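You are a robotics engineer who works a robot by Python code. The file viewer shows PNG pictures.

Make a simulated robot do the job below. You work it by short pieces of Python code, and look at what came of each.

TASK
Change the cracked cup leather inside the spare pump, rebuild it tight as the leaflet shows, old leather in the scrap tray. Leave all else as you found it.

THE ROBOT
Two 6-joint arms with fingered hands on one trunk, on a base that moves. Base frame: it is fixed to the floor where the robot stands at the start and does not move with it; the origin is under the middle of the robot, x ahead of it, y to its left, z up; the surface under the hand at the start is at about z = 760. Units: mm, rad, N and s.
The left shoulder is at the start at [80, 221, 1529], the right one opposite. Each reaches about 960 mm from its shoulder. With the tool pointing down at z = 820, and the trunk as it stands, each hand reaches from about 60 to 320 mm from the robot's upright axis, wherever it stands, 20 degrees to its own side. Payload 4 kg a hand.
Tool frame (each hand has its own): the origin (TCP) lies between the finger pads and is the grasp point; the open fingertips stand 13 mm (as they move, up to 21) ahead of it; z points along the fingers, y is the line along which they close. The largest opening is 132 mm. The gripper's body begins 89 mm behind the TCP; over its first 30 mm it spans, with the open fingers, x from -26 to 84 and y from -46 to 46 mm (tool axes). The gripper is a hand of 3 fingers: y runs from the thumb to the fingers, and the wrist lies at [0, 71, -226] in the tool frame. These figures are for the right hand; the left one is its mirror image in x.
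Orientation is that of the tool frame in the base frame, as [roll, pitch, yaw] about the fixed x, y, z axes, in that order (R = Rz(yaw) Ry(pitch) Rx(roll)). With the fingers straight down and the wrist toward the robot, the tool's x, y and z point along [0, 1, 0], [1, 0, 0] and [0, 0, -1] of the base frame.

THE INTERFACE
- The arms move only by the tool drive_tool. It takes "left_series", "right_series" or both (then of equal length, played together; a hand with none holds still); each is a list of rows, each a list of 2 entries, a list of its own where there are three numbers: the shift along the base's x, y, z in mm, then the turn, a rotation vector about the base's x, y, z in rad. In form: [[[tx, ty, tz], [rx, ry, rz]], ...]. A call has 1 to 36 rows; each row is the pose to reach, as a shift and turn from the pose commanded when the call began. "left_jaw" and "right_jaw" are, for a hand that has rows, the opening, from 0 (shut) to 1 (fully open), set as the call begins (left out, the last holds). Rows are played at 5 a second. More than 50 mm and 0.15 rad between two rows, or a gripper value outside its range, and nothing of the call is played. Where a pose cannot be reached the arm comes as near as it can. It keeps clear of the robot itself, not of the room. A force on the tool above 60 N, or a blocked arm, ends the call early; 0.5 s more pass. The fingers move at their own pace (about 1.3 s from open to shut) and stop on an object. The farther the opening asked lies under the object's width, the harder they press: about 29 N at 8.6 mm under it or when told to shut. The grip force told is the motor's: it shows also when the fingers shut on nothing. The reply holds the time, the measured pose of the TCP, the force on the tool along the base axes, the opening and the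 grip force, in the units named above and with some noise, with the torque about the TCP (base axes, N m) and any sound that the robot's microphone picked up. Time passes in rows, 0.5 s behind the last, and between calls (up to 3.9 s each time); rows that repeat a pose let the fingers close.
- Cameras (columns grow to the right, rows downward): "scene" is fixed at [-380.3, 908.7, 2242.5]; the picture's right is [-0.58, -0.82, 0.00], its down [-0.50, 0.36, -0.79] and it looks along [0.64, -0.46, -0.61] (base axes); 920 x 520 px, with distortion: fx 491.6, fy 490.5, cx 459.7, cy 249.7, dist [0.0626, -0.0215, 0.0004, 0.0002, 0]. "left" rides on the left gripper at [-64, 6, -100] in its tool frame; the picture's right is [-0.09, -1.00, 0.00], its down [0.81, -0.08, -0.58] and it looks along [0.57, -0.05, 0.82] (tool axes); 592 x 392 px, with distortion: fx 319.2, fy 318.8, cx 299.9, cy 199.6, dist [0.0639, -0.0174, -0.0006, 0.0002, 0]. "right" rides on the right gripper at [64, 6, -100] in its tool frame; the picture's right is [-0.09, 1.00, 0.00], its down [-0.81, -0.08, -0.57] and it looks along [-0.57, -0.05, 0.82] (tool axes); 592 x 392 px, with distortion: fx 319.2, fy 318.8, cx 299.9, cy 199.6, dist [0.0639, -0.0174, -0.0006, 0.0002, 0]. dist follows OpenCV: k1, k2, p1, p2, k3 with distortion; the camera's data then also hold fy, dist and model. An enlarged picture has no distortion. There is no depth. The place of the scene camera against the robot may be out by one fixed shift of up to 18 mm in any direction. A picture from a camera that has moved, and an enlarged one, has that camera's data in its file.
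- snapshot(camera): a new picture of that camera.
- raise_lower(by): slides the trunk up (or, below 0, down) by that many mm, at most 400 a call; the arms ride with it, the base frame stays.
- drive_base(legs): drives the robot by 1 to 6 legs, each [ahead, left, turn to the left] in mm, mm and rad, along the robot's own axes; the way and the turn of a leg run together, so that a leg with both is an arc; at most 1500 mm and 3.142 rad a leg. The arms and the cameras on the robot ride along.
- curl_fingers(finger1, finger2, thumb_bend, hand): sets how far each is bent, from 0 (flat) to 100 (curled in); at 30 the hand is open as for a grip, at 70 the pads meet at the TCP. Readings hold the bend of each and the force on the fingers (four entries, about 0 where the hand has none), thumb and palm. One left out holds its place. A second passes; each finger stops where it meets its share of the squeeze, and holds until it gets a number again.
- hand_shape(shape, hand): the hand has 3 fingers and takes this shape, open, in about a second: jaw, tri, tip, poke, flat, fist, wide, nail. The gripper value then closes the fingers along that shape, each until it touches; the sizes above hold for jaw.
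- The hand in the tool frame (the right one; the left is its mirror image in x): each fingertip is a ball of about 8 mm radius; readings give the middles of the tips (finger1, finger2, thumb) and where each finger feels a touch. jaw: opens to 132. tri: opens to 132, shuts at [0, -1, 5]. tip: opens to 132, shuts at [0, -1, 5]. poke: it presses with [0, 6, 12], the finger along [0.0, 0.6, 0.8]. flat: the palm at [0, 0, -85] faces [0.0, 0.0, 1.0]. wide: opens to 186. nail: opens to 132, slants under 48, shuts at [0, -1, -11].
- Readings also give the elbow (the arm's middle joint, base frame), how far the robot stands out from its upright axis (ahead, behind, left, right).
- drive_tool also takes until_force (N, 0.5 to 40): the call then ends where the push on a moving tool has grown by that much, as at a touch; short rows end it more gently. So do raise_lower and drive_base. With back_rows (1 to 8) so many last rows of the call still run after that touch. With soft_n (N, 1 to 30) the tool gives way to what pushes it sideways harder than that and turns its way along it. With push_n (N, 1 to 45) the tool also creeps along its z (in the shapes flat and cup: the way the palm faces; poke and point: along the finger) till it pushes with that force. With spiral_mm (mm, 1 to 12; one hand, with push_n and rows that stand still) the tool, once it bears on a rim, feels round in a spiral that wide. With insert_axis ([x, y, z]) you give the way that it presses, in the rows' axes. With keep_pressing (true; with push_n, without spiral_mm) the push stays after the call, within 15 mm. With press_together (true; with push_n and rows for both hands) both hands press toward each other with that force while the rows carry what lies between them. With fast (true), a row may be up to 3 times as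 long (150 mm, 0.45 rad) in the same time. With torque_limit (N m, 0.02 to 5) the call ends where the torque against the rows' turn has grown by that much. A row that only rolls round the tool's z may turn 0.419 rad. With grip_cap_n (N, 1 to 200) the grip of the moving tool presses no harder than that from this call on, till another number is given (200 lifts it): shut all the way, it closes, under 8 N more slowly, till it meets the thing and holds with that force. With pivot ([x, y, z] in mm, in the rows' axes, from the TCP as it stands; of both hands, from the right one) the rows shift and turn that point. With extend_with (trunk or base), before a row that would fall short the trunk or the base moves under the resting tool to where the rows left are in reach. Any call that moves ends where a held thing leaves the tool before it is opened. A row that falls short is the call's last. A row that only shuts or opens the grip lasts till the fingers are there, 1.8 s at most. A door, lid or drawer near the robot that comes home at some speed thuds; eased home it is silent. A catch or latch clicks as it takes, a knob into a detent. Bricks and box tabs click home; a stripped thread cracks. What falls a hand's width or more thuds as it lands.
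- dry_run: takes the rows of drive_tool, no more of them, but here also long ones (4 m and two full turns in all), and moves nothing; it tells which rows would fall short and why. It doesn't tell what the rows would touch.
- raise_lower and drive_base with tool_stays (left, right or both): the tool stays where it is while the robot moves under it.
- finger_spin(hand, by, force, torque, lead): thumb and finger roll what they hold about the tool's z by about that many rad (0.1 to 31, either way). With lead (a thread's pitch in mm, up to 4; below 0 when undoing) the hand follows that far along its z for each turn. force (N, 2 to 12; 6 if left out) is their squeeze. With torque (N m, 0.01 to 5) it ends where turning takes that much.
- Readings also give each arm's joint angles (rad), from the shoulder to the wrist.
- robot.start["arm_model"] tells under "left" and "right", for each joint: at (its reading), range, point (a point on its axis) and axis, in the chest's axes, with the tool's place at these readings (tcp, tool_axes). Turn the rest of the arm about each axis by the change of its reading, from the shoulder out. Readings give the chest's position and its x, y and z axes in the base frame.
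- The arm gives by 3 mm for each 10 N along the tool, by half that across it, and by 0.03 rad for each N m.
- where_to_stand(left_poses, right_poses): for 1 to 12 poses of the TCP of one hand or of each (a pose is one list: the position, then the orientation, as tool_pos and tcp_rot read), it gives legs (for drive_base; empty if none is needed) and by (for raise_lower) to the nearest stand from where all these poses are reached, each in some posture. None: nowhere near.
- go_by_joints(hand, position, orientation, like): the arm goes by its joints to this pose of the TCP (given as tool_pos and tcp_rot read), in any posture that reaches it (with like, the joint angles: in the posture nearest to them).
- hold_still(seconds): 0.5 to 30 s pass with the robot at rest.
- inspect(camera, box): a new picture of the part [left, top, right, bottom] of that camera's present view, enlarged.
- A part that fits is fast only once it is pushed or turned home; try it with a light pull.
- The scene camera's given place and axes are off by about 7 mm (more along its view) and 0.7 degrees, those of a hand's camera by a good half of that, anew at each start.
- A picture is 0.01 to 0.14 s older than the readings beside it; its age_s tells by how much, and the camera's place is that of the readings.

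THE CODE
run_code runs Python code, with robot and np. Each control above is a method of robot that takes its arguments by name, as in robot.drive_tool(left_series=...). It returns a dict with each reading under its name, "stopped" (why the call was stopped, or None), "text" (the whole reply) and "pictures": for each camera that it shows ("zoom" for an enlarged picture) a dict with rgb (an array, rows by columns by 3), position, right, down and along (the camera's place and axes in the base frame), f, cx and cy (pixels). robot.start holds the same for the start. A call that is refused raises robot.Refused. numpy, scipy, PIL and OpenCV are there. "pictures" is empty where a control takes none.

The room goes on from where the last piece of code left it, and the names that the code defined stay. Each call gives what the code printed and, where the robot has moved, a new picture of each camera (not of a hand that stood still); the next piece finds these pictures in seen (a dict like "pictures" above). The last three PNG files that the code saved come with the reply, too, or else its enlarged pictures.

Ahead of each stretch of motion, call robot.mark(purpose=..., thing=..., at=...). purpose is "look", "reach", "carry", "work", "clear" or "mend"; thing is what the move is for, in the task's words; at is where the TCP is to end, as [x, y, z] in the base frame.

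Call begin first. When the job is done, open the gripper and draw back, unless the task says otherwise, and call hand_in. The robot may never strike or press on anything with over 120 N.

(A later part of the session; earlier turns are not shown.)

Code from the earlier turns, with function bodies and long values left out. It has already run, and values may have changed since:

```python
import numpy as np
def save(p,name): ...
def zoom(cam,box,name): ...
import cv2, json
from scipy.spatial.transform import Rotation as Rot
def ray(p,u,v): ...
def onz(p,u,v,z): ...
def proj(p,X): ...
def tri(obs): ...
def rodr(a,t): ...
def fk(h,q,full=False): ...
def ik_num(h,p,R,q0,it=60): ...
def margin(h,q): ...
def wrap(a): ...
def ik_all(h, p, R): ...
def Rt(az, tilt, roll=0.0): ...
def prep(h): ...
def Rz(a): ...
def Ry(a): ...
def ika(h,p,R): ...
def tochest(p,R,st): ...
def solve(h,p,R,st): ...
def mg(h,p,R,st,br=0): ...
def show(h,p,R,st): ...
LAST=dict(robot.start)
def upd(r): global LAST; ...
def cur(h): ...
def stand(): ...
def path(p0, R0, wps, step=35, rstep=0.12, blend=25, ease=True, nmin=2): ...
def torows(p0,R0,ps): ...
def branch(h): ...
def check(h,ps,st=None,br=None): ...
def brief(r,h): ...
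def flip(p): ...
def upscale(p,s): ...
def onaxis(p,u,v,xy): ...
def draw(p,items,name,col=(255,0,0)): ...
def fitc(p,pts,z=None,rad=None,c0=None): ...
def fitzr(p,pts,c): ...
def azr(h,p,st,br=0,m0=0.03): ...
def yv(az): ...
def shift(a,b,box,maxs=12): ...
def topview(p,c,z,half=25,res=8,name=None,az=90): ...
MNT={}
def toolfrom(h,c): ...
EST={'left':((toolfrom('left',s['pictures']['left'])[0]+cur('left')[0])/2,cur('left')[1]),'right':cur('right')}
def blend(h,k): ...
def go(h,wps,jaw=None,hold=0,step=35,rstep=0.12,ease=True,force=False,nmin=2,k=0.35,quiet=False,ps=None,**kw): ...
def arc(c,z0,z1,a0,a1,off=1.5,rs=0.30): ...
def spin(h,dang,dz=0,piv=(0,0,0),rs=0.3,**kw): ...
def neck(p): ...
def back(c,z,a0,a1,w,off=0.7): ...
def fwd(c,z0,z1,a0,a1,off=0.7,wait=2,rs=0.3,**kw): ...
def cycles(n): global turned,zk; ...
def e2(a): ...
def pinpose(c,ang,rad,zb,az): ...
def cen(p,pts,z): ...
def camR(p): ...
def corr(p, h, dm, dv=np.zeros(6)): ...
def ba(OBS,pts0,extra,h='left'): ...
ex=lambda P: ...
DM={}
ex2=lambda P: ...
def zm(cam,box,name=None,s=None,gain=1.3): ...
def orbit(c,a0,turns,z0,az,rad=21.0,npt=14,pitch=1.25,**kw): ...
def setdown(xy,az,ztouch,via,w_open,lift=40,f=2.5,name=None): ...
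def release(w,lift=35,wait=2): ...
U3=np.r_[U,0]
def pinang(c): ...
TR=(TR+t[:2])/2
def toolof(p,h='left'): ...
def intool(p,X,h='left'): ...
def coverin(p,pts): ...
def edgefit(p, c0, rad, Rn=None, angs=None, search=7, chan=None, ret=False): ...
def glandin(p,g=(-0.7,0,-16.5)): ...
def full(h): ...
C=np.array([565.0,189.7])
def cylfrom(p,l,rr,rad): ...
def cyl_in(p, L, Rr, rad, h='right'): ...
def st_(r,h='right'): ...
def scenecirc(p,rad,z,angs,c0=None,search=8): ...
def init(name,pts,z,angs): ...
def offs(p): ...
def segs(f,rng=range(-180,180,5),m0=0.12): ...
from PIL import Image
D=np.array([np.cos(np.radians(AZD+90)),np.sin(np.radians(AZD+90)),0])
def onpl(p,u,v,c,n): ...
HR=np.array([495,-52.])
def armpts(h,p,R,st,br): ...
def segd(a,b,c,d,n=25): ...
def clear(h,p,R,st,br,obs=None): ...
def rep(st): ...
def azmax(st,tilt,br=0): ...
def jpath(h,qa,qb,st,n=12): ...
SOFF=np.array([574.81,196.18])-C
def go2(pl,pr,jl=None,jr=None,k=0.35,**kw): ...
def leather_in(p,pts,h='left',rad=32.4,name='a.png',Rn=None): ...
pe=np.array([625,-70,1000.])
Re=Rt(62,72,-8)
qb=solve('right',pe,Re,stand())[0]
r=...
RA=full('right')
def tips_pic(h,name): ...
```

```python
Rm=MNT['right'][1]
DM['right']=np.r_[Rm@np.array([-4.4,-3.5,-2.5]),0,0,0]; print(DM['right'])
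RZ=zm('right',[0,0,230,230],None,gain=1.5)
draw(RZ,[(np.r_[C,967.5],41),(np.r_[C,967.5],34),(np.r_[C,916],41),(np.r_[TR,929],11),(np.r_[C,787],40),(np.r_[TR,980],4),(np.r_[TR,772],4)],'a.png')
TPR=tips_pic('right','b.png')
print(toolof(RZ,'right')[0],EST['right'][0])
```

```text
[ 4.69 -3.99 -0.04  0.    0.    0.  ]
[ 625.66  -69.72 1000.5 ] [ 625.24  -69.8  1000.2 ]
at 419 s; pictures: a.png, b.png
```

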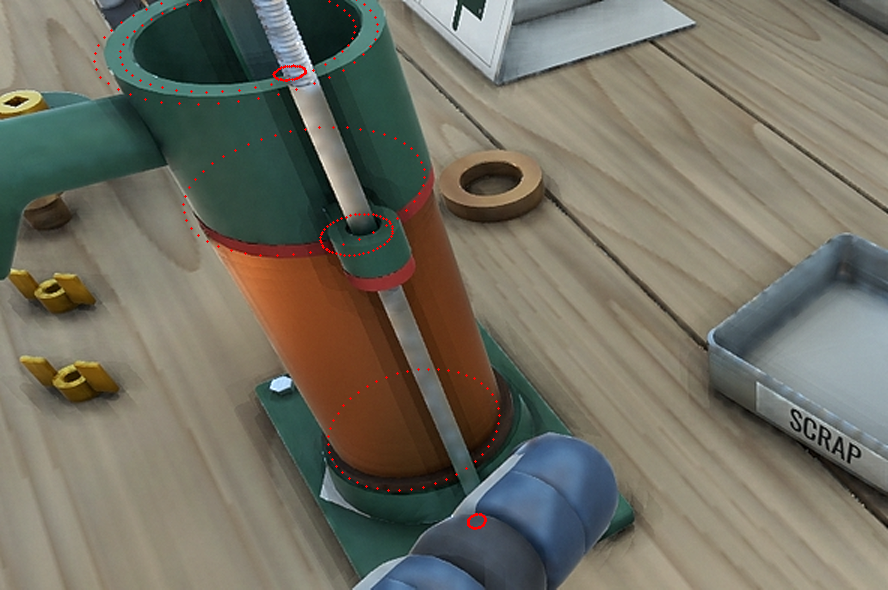

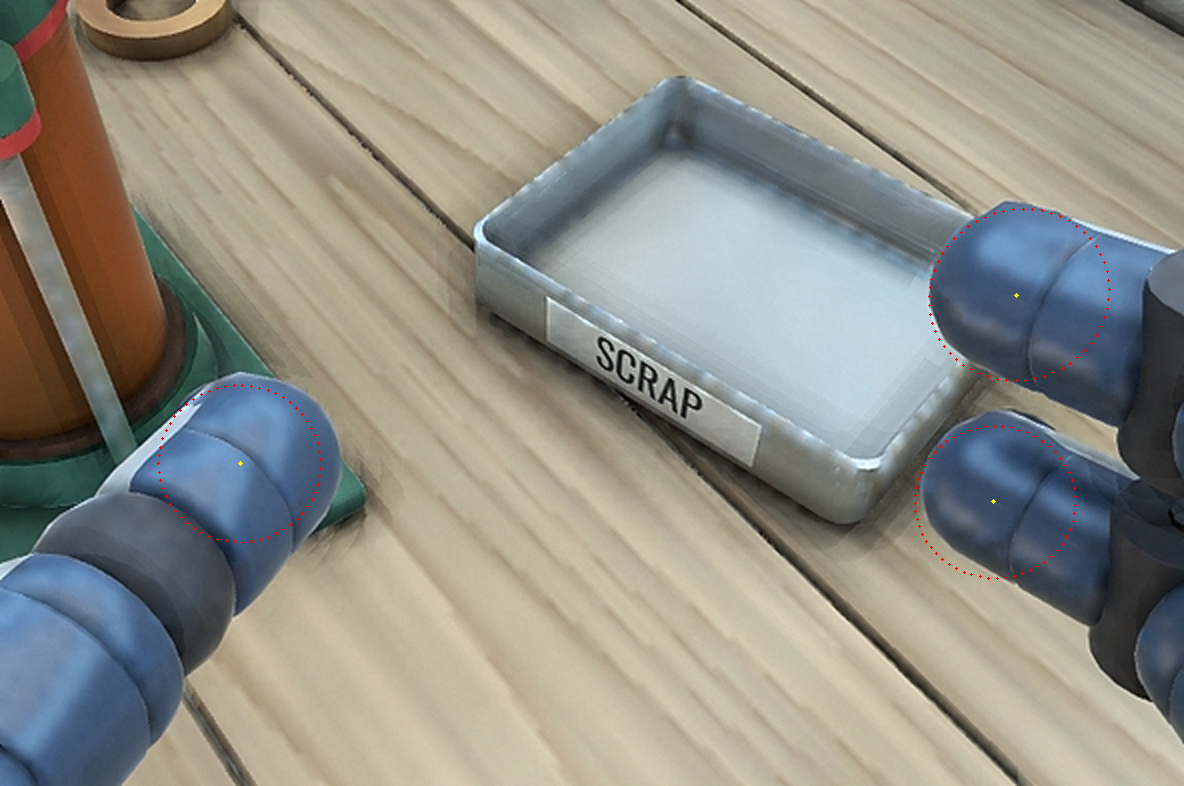

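```python
AH=98.3; RH=Rt(AH,72,-8); dH=np.array([np.cos(np.radians(AH)),np.sin(np.radians(AH)),0])
GH=np.r_[C,931.3]-RH[:,2]*4.3
for b in (0,20,40,60,80,100): print(b,[mg('right',GH-dH*b+[0,0,b*0.15],Rt(a,72,-8),stand(),0).round(2) for a in (98.3,96,94,92,90)])
pre=GH-dH*62+[0,0,8]; Rp=Rt(94,72,-8)
ps=path(*EST['right'],[(GH-dH*150+[5,0,35],Rt(82,72,-8)),(pre,Rp,20)],step=32)
print(check('right',ps).round(2))
robot.mark(purpose='reach',thing='pump head',at=pre.tolist())
r=go('right',[],ps=ps,jaw=98/132,grip_cap_n=8); st_(r)
RB=full('right'); draw(RB,[(np.r_[C,967.5],41),(np.r_[C,916],41),(np.r_[TR,929],11),(np.r_[TR,980],4)],'a.png')
a=zm('scene',[440,300,520,360],'b.png',gain=1.3)
```

```text
0 [np.float64(0.21), np.float64(0.25), np.float64(0.28), np.float64(0.31), np.float64(0.35)]
20 [np.float64(0.17), np.float64(0.21), np.float64(0.24), np.float64(0.27), np.float64(0.31)]
40 [np.float64(0.13), np.float64(0.17), np.float64(0.2), np.float64(0.23), np.float64(0.27)]
60 [np.float64(0.09), np.float64(0.12), np.float64(0.16), np.float64(0.19), np.float64(0.22)]
80 [np.float64(0.05), np.float64(0.08), np.float64(0.12), np.float64(0.15), np.float64(0.18)]
100 [np.float64(0.01), np.float64(0.04), np.float64(0.07), np.float64(0.11), np.float64(0.14)]
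[0.21 0.19 0.17 0.16 0.15 0.15 0.15 0.15 0.15 0.15]
rows 10 margin 0.15 err [ 0.46 -0.4   0.47] [1. 3. 4.]
t 421.1 stop None | pos [575.  123.9 941.1] x [-0.16  0.29  0.94] z [-0.07  0.95 -0.31] F [-0.2, 0.1, 0.6] T [-0.01, -0.02, 0.01] w 97.7 gf 0.1 ff [0.0, 0.0, 0.1, 0.0, 0.0, 0.0]
   > right joints allow a turn about the tool's z of: [2.618, -3.142]
   tips [[11.3, 56.1, 5.1], [-12.8, 57.1, 4.9], [-0.5, -57.6, 3.6]] mean None
at 421 s; pictures: scene, right, a.png, b.png
```

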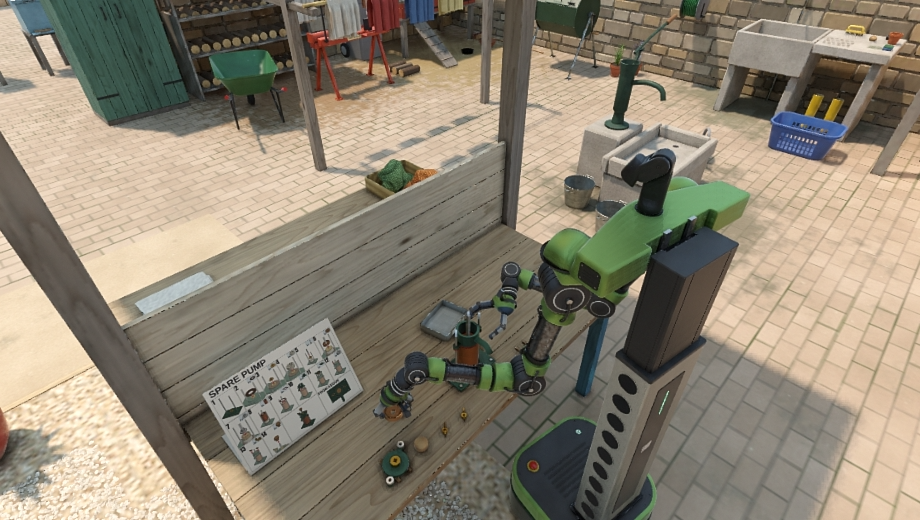

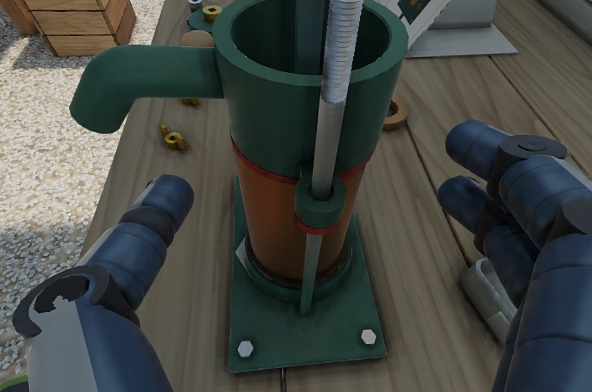

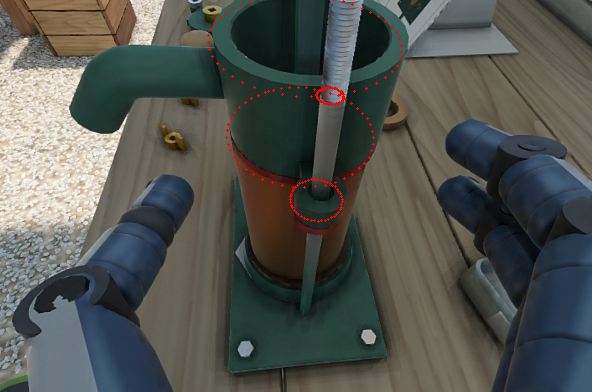

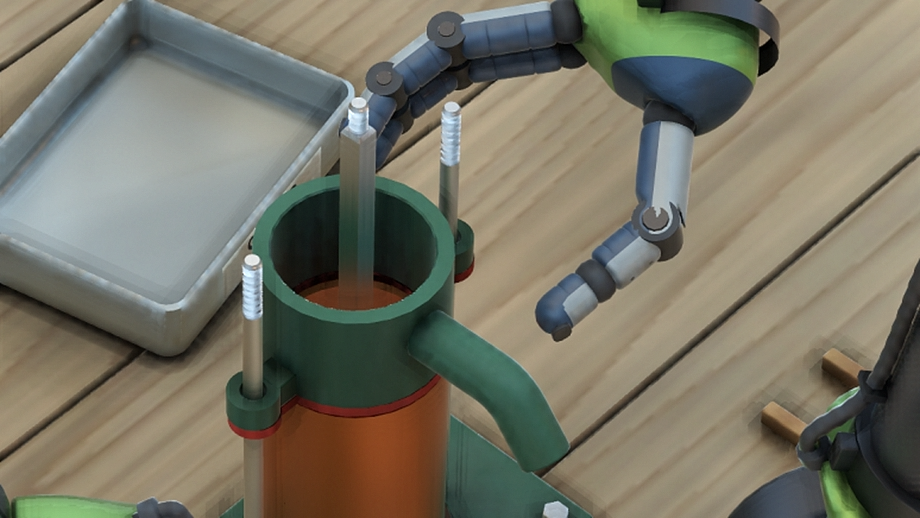

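```python
RZ=zm('right',[60,0,440,250],'b.png',gain=1.5)
t,R=toolof(RZ,'right'); print('tool',t,EST['right'][0])
c,e=edgefit(RZ,np.r_[C+[1.5,0],967.5],41,angs=list(range(150,280,4))+list(range(300,410,4)),search=10); print('top',c,e,intool(RZ,c,'right'))
ci,e=edgefit(RZ,c,34,angs=list(range(150,280,4))+list(range(300,410,4)),search=5); print('top in',ci,e)
cb,e=edgefit(RZ,c-[0,0,51.5],41,angs=list(range(205,262,3))+list(range(305,355,3)),search=4); print('bottom',cb,e)
draw(RZ,[(c,41),(ci,34),(c-[0,0,51.5],41),(c-[0,0,55.5],41),(c-58*U3-[0,0,38.5],11)]+[(c+D*d-[0,0,19.5],11,np.stack([U3,[0,0,1],D],1)) for d in (42,60,80)],'a.png')
```

```text
tool [574.1  125.46 941.89] [574.7  124.16 940.79]
top [566.97 190.38 967.92] 1.37 [45.09  3.81 53.82]
top in [566.41 191.42 967.69] 1.2
bottom [566.83 190.78 916.12] 0.44
at 421 s; pictures: b.png, a.png
```

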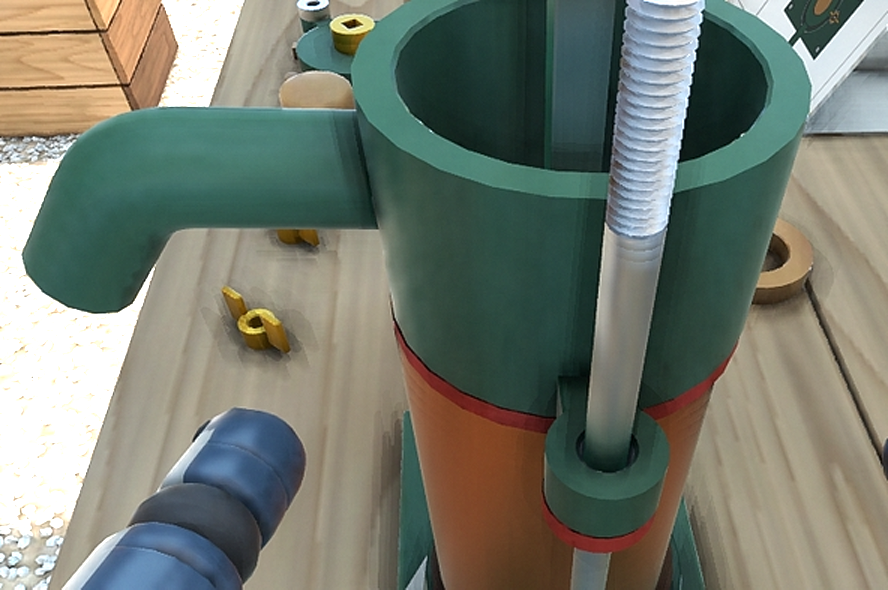

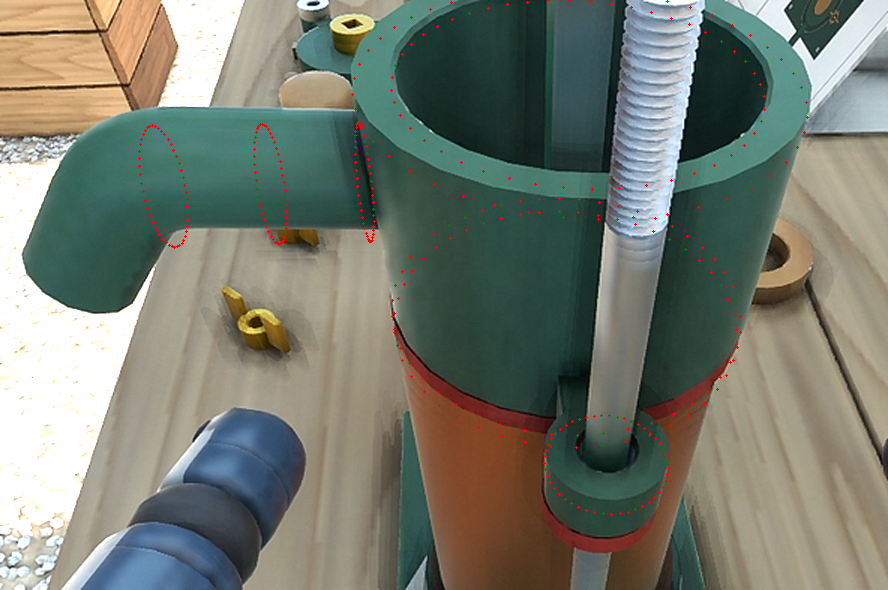

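```python
p,R=EST['right']; hc=p+R@np.array([45.09,3.81,53.82]); print(hc)
hc[:2]=0.7*hc[:2]+0.3*C
GH=hc-[0,0,34.4]-RH[:,2]*4.3; print(GH)
robot.mark(purpose='reach',thing='pump head',at=GH.tolist())
r=go('right',[(GH-dH*35+[0,0,1],RH,12),(GH,RH,6)],until_force=3,jaw=96/132); st_(r)
RZ=zm('right',[60,0,540,320],'a.png',gain=1.5)
a=zm('scene',[450,315,505,360],'b.png',gain=1.4)
```

```text
[567.6  188.96 967.15]
[567.41 185.14 934.08]
rows 10 margin 0.14 err [ 0.09 -0.04 -0.08] [-4. -2. -2.]
t 424.1 stop None | pos [567.5 185.1 934. ] x [-0.18  0.29  0.94] z [-0.13  0.94 -0.31] F [0.1, 0.1, -0.4] T [0.0, 0.02, -0.03] w 96.1 gf 0.1 ff [0.0, 0.0, 0.1, 0.1, 0.0, 0.1]
   > right joints allow a turn about the tool's z of: [2.618, -3.142]
   tips [[11.3, 56.1, 5.1], [-11.6, 56.3, 5.4], [-0.1, -56.9, 4.0]] mean None
at 424 s; pictures: scene, right, a.png, b.png
```

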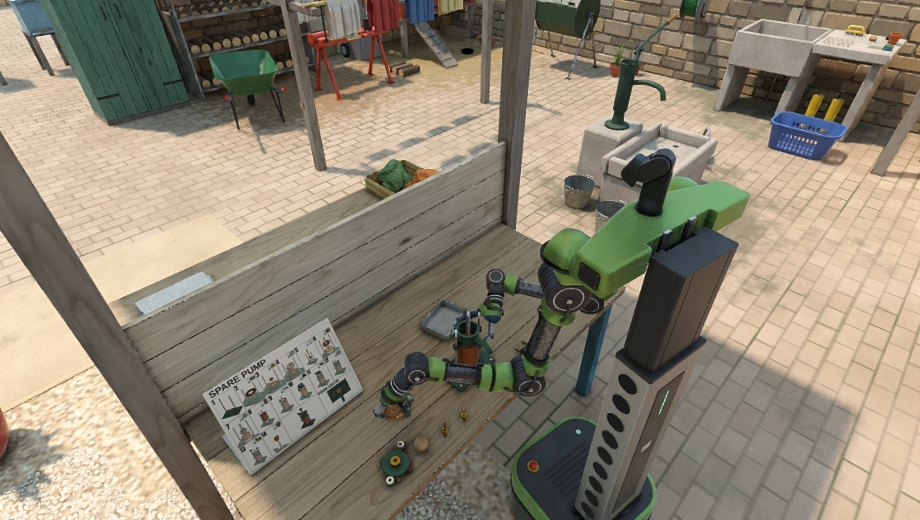

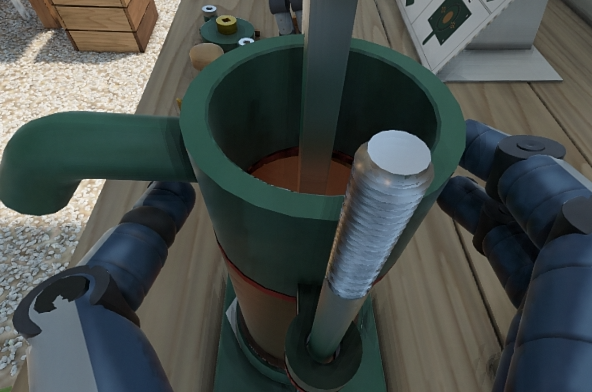

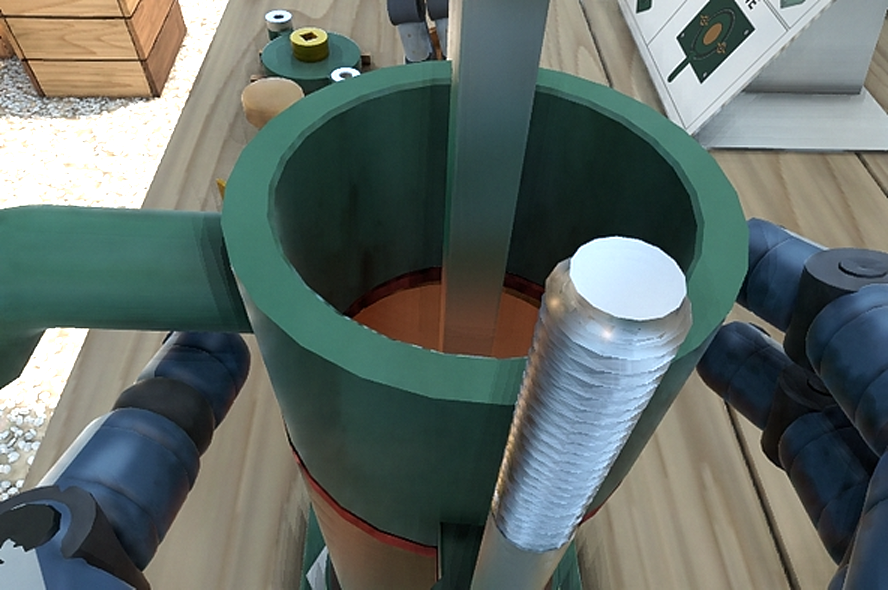

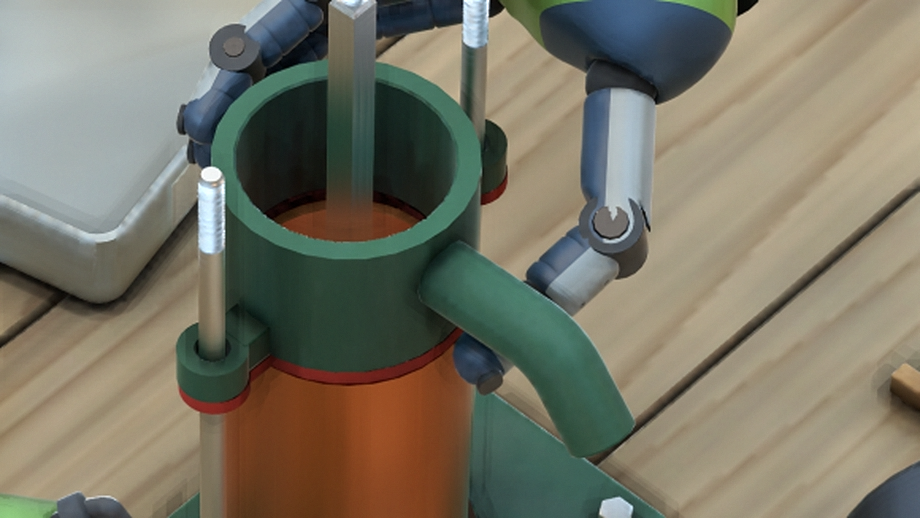

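```python
def head_in(RZ,c0=None,name='a.png',Rn=None):
    t,R=toolof(RZ,'right')
    c0=t+R@c0
    # angles in the hand's own frame, leaving out the rod and the tie rod
    az=np.degrees(np.arctan2(R[1,2],R[0,2]))
    angs=az+np.r_[np.arange(20,175,3),np.arange(-125,-25,3)]
    c,e=edgefit(RZ,c0,41,angs=angs,search=10,Rn=Rn); ci,e2=edgefit(RZ,c,33.8,angs=angs,search=5,Rn=Rn)
    if name: draw(RZ,[(c,41),(ci,33.8),(c-[0,0,51.5],41)],name)
    return intool(RZ,c,'right'),e,intool(RZ,ci,'right'),e2
p,R=EST['right']
out=head_in(RZ,R.T@(hc-p)); print(out,'expected',R.T@(hc-p))
rimw=p+R@out[0]; print('axis',rimw,'G',p+R[:,2]*4.3, 'along',(rimw-p-R[:,2]*4.3)@U3,'across',(rimw-p-R[:,2]*4.3)@-D)
```

```text
(array([30.88,  4.48, -5.38]), 0.51, array([30.98,  4.7 , -6.31]), 1.04) expected [32.42  4.54 -6.37]
axis [566.91 189.66 965.39] G [566.85 189.17 932.72] along 0.4736669589145376 across 0.14732563404752547
at 424 s; pictures: a.png
```

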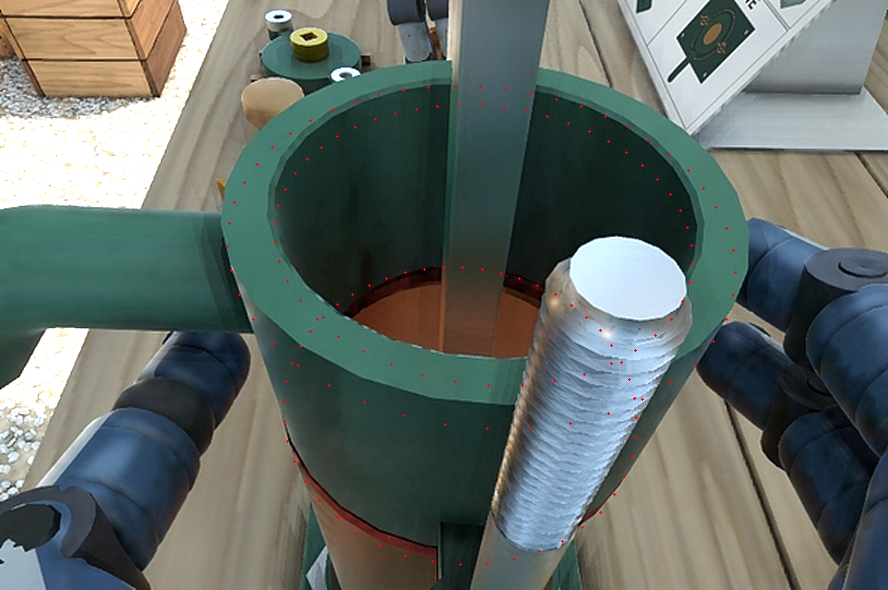

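```python
x,e=fitc(RZ,[(222,215),(748,245),(430,62),(500,403),(370,380),(640,103),(300,97)],rad=41,c0=967); print(x,e)
out=head_in(RZ,intool(RZ,x,'right')); print(out,'expected',R.T@(hc-p))
rimw=p+R@out[0]; print('axis',rimw,'G',p+R[:,2]*4.3, 'along',(rimw-p-R[:,2]*4.3)@U3,'across',(rimw-p-R[:,2]*4.3)@-D)
print(toolof(RZ,'right')[0],p)
```

```text
[566.59 191.85 969.88] 0.24
(array([35.69,  5.38, -6.62]), 0.59, array([34.63,  5.27, -5.45]), 0.57) expected [32.42  4.54 -6.37]
axis [567.08 190.03 970.41] G [566.85 189.17 932.72] along 0.8035382180058416 across 0.3782577619839859
[567.11 186.58 933.64] [567.44 185.12 934.05]
at 424 s; pictures: a.png
```

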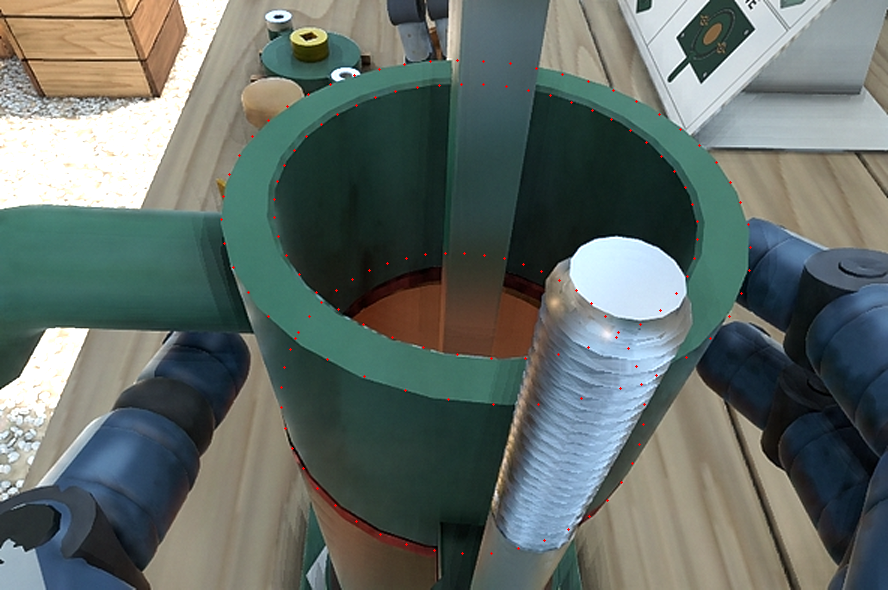

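```python
SZ=zm('scene',[450,315,505,360],None,gain=1.6)
im=np.ascontiguousarray(SZ['rgb']).copy()
so=np.r_[SOFF-(np.array([567,189.7])-C),0]
for tp in LAST['right_fingertips']:
    X=p+R@np.array(tp)+so; print((X-so).round(1))
    n=np.array(SZ['along']);a=np.cross(n,[0,0,1.]); a/=np.linalg.norm(a); b=np.cross(n,a)
    for q in proj(SZ,[X+8*(np.cos(s)*a+np.sin(s)*b) for s in np.linspace(0,6.28,40)]): cv2.circle(im,(int(round(q[0])),int(round(q[1]))),0,(255,0,0),-1)
Image.fromarray(im[60:440,150:660]).resize((1275,950),Image.LANCZOS).save('a.png')
```

```text
[619.3 203.5 950.6]
[623.6 197.3 928.9]
[511.5 178.3 925.2]
at 424 s; pictures: a.png
```

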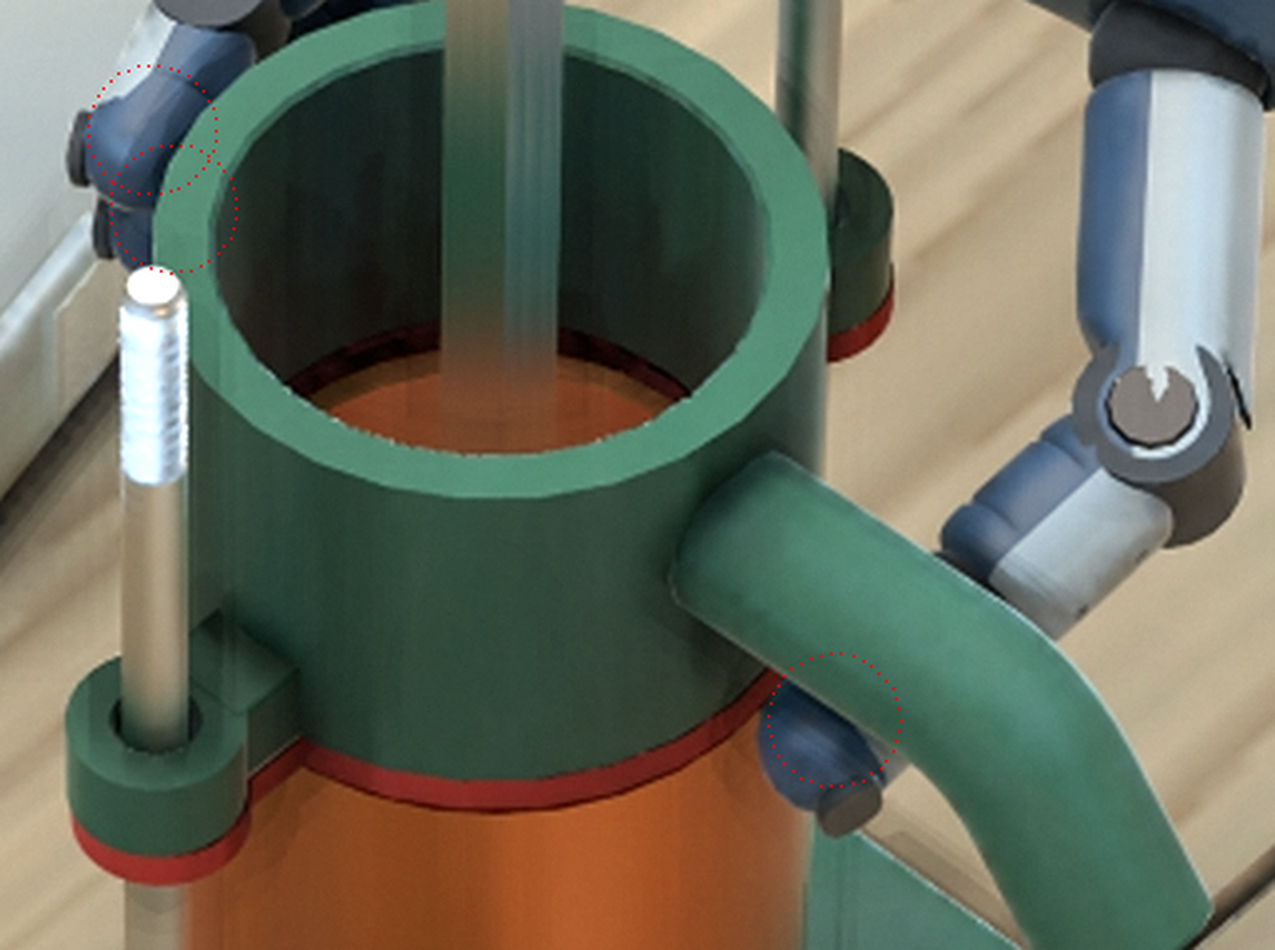

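```python
p,R=EST['right']; tg=p+[0.2,0.6,2.8]
robot.mark(purpose='reach',thing='pump head',at=tg.tolist())
r=go('right',[(tg,R)],hold=6,jaw=68/132,grip_cap_n=9,k=0.15); st_(r); print(r.get('right_touch'),LAST['left_gripper_force'])
HG0=zm('right',[60,0,540,320],'a.png',gain=1.5)
SH0=zm('scene',[450,315,505,360],'b.png',gain=1.4)
```

```text
rows 8 margin 0.20 err [ 0.06  0.08 -0.45] [-2. -1. -2.]
t 425.8 stop None | pos [567.7 185.8 936.4] x [-0.18  0.29  0.94] z [-0.13  0.94 -0.31] F [-0.1, 0.1, -0.2] T [-0.01, 0.0, 0.02] w 77.5 gf 9.1 ff [4.5, 3.7, 0.0, 0.0, 8.7, 0.0]
   > right joints allow a turn about the tool's z of: [2.618, -3.142]
   tips [[11.7, 46.6, 5.9], [-11.6, 45.1, 5.3], [0.2, -48.6, 4.1]] mean [-0.64, -0.42, -0.1]
[[11.7, 41.7, 4.3], [-10.4, 39.1, 5.8], [-0.3, -41.8, 3.6]] 4.2
at 426 s; pictures: scene, right, a.png, b.png
```

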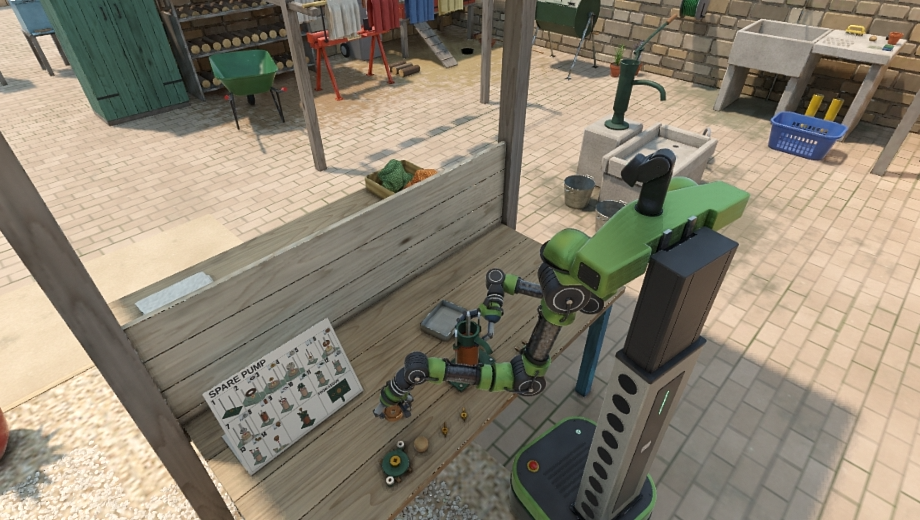

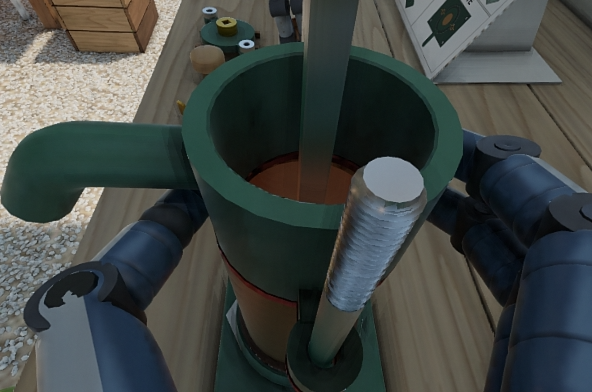

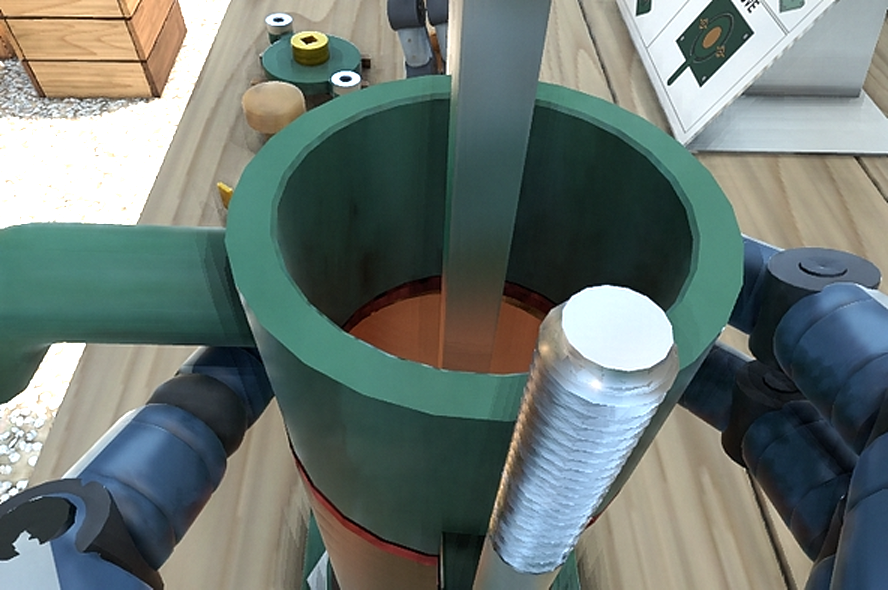

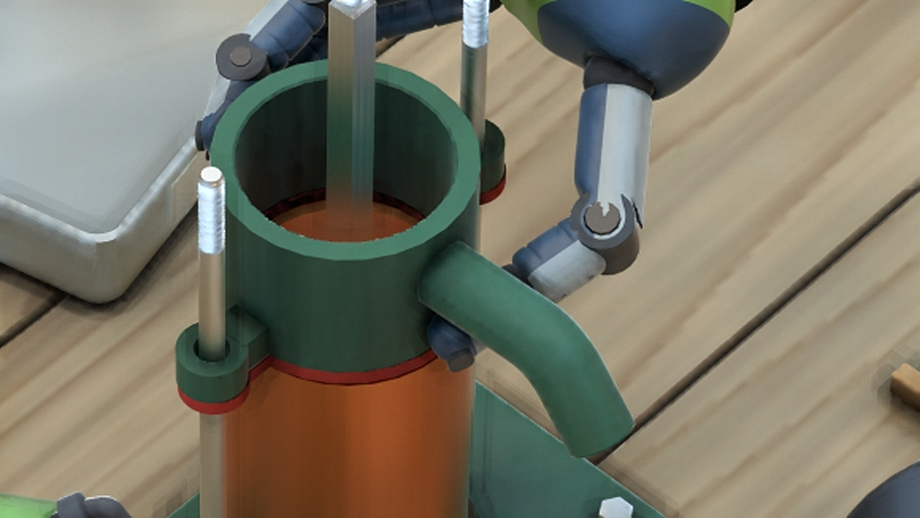

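```python
p,R=EST['right']; HEAD_OFF=(p.copy(),R.copy())
robot.mark(purpose='carry',thing='pump head',at=(p+[0,0,12]).tolist())
ps=[(p,R)]*6+[(p+[0,0,z],R) for z in (1.5,3.5,6,9,12)]
r=go('right',[],ps=ps,hold=2,jaw=60/132,grip_cap_n=22,k=0.1); st_(r); print(r.get('right_touch'))
HG1=zm('right',[60,0,540,320],'a.png',gain=1.5)
SH1=zm('scene',[450,315,505,360],'b.png',gain=1.4)
HB={'rimL':(215,200,290,330),'rimR':(690,170,760,300),'rimnear':(380,355,500,430),'spout':(30,215,160,355),'rimfar':(330,70,430,130)}
for n,bx in HB.items(): print(n,shift(HG0,HG1,bx,28))
SB={'leftear':(172,335,255,402),'rimL':(205,100,250,170),'rimnear':(300,232,400,265),'spout':(560,400,640,465),'gasketear':(178,395,250,420)}
for n,bx in SB.items(): print(n,shift(SH0,SH1,bx,40))
```

```text
rows 13 margin 0.19 err [-0.15 -0.13 -1.88] [-3. -6. -7.]
t 428.7 stop None | pos [567.5 185.6 946.9] x [-0.19  0.29  0.94] z [-0.13  0.94 -0.32] F [-3.2, -0.3, -9.6] T [0.05, -0.18, -0.14] w 74.7 gf 22.1 ff [9.7, 10.1, 0.1, 0.0, 24.7, 0.0]
   > right joints allow a turn about the tool's z of: [2.618, -3.142]
   tips [[12.7, 45.6, 5.5], [-12.3, 44.9, 5.0], [-0.1, -47.4, 3.6]] mean [-3.01, -1.42, -9.15]
[[12.0, 40.5, 3.6], [-9.8, 38.7, 6.3], [-0.2, -42.1, 3.8]]
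rimL (array([-5. , 10.3]), 0.949)
rimR (array([0.04, 3.41]), 0.959)
rimnear (array([-2.64, 27.15]), 0.952)
spout (array([ 1.15, 11.04]), 0.991)
rimfar (array([-3.01, 10.8 ]), 0.836)
leftear (array([ -0.26, -31.25]), 0.897)
rimL (array([  6.85, -29.18]), 0.884)
rimnear (array([ 12.7 , -28.88]), 0.911)
spout (array([ 9.39, -6.61]), 0.72)
gasketear (array([-0.69, -1.1 ]), 0.921)
at 429 s; pictures: scene, right, a.png, b.png
```

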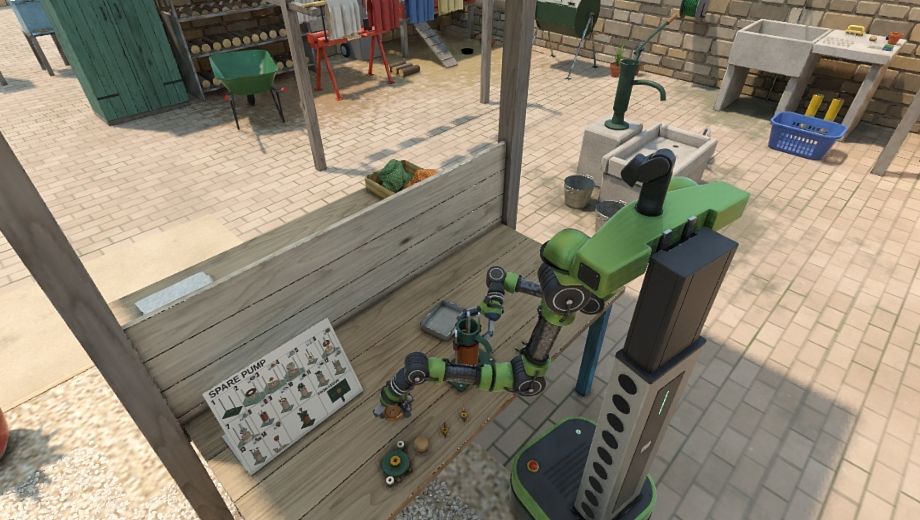

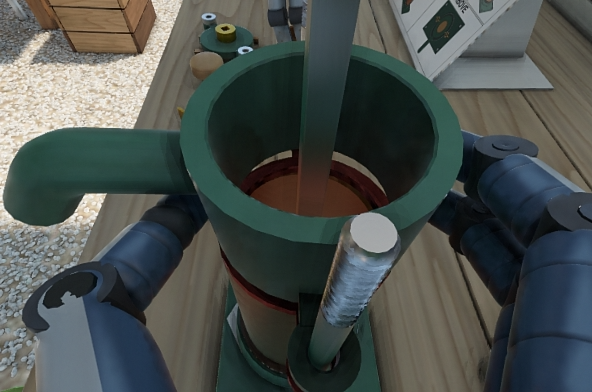

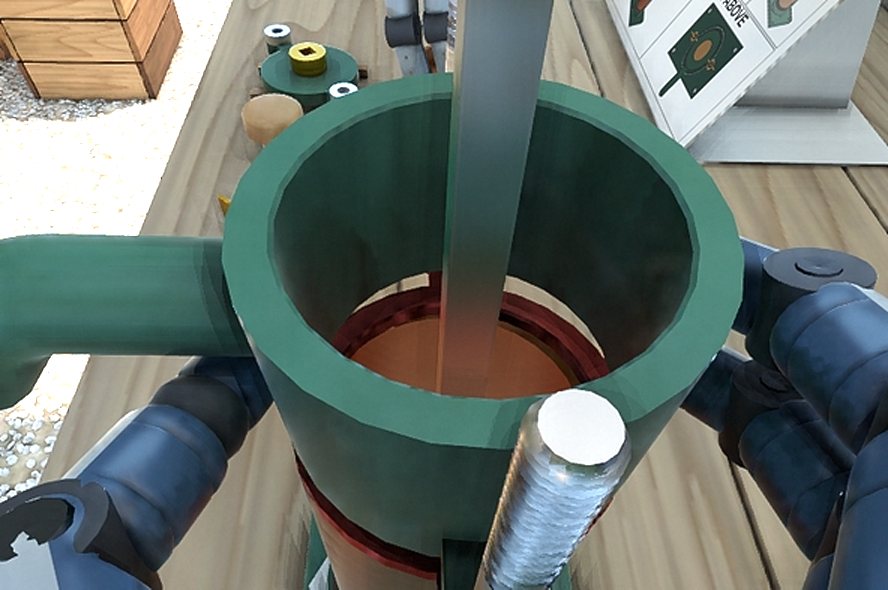

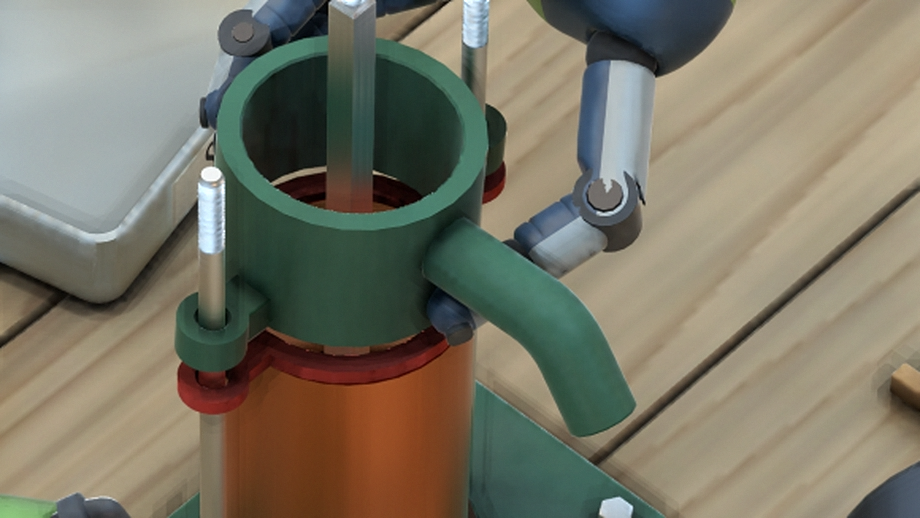

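```python
p,R=EST['right']
def rot_about(p,R,c,rv):
    Q=Rot.from_rotvec(rv).as_matrix(); return c+Q@(p-c),Q@R
G=p+R[:,2]*4.3
# top of the head toward +U : rotation about (z x U) = D
rv=np.cross([0,0,1],U3)*np.radians(3.5)
ps=[]
for i,f in enumerate([0.25,0.5,0.75,1,1,1]):
    q,Q=rot_about(p,R,G+[0,0,-8],rv*f); ps.append((q+D*1.5*f+[0,0,3*(i+1)],Q))
robot.mark(purpose='carry',thing='pump head',at=ps[-1][0].tolist())
r=go('right',[],ps=ps,hold=2,k=0.1); st_(r); print(r.get('right_touch'))
HG2=zm('right',[60,0,540,320],'a.png',gain=1.5)
SH2=zm('scene',[450,315,505,360],'b.png',gain=1.4)
for n,bx in HB.items(): print(n,shift(HG1,HG2,bx,28))
```

```text
rows 8 margin 0.15 err [-0.35  0.49 -0.03] [ 1. -2. -3.]
t 430.4 stop None | pos [565.7 186.5 966.8] x [-0.2   0.34  0.92] z [-0.13  0.92 -0.37] F [0.6, 0.5, -8.7] T [-0.03, -0.23, 0.01] w 75.1 gf 22.1 ff [11.1, 11.1, 0.0, 0.0, 23.7, 0.1]
   > right joints allow a turn about the tool's z of: [2.618, -3.316]
   tips [[12.7, 45.6, 5.5], [-12.1, 45.3, 5.0], [-0.1, -47.4, 3.6]] mean [0.17, 0.06, -8.55]
[[12.5, 40.3, 4.0], [-10.3, 40.4, 5.8], [-0.6, -42.5, 2.6]]
rimL (array([ 1.19, -0.02]), 0.957)
rimR (array([ 0.29, -0.34]), 0.994)
rimnear (array([7.18, 0.62]), 0.96)
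spout (array([7.18, 2.62]), 0.995)
rimfar (array([ 3.45, -7.71]), 0.842)
at 430 s; pictures: scene, right, a.png, b.png
```

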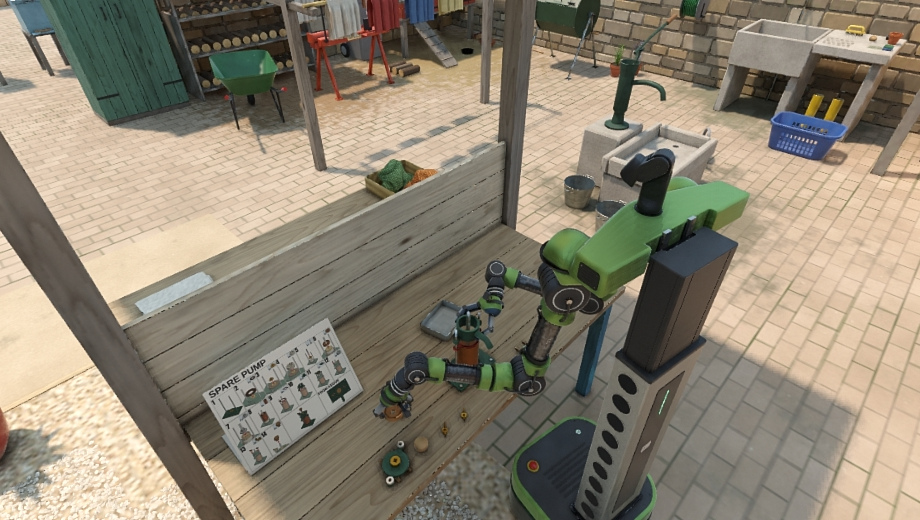

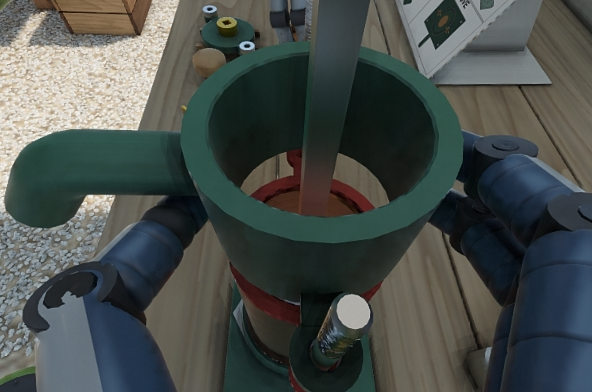

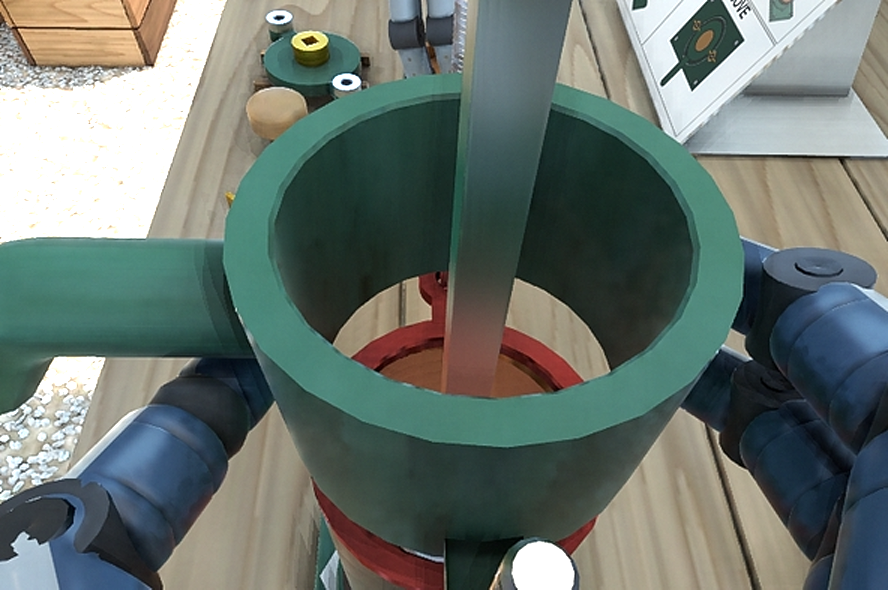

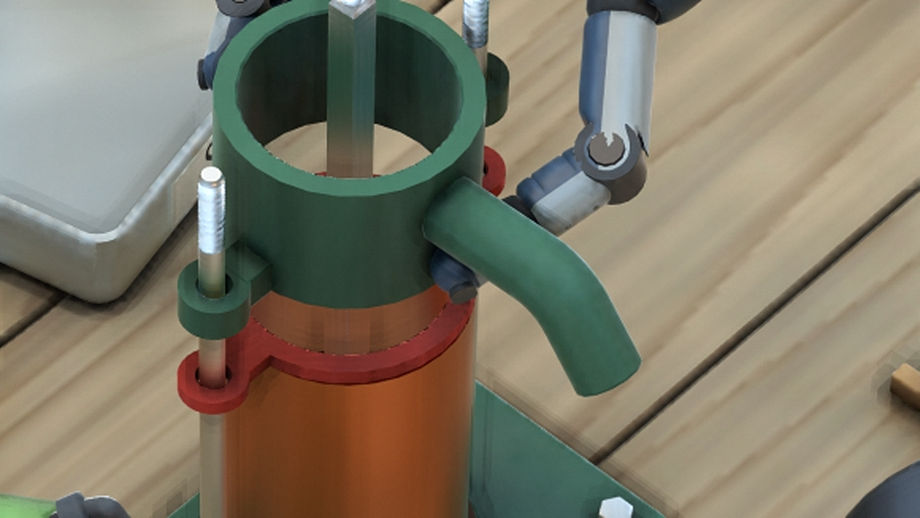

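```python
p,R=EST['right']; HEAD_LO=(p.copy(),R.copy())
tg=np.r_[p[:2],1032]
ps=path(p,R,[(tg,R)],step=9); print(check('right',ps).round(2))
robot.mark(purpose='carry',thing='pump head',at=tg.tolist())
r=go('right',[],ps=ps,k=0.1); st_(r)
HEAD_HI=(EST['right'][0].copy(),EST['right'][1].copy())
HG3=zm('right',[60,0,540,320],None,gain=1.5)
HEAD_HIPIC=zm('right',[200,250,420,391],'a.png',gain=1.5)
HEAD_HIS=zm('scene',[445,303,495,350],'b.png',gain=1.4)
for n,bx in HB.items(): print(n,shift(HG2,HG3,bx,28))
```

```text
[0.15 0.14 0.14 0.13 0.12 0.12 0.11 0.1  0.1 ]
rows 9 margin 0.10 err [ 1.38  0.14 -0.6 ] [ 1. -2. -3.]
t 432.6 stop None | pos [ 567.4  186.2 1031.4] x [-0.2   0.34  0.92] z [-0.13  0.92 -0.37] F [-0.2, -0.5, -7.4] T [0.02, -0.22, 0.01] w 75.1 gf 22.1 ff [10.6, 11.1, 0.0, 0.0, 24.9, 0.1]
   > right joints allow a turn about the tool's z of: [2.618, -3.491]
   tips [[12.7, 45.6, 5.5], [-12.1, 45.3, 5.0], [-0.1, -47.4, 3.6]] mean None
rimL (array([-0.11,  2.56]), 0.973)
rimR (array([-0.31,  0.18]), 0.888)
rimnear (array([12.02,  8.23]), 0.539)
spout (array([16.16,  2.6 ]), 0.979)
rimfar (array([-2.64,  2.42]), 0.711)
at 433 s; pictures: scene, right, a.png, b.png
```

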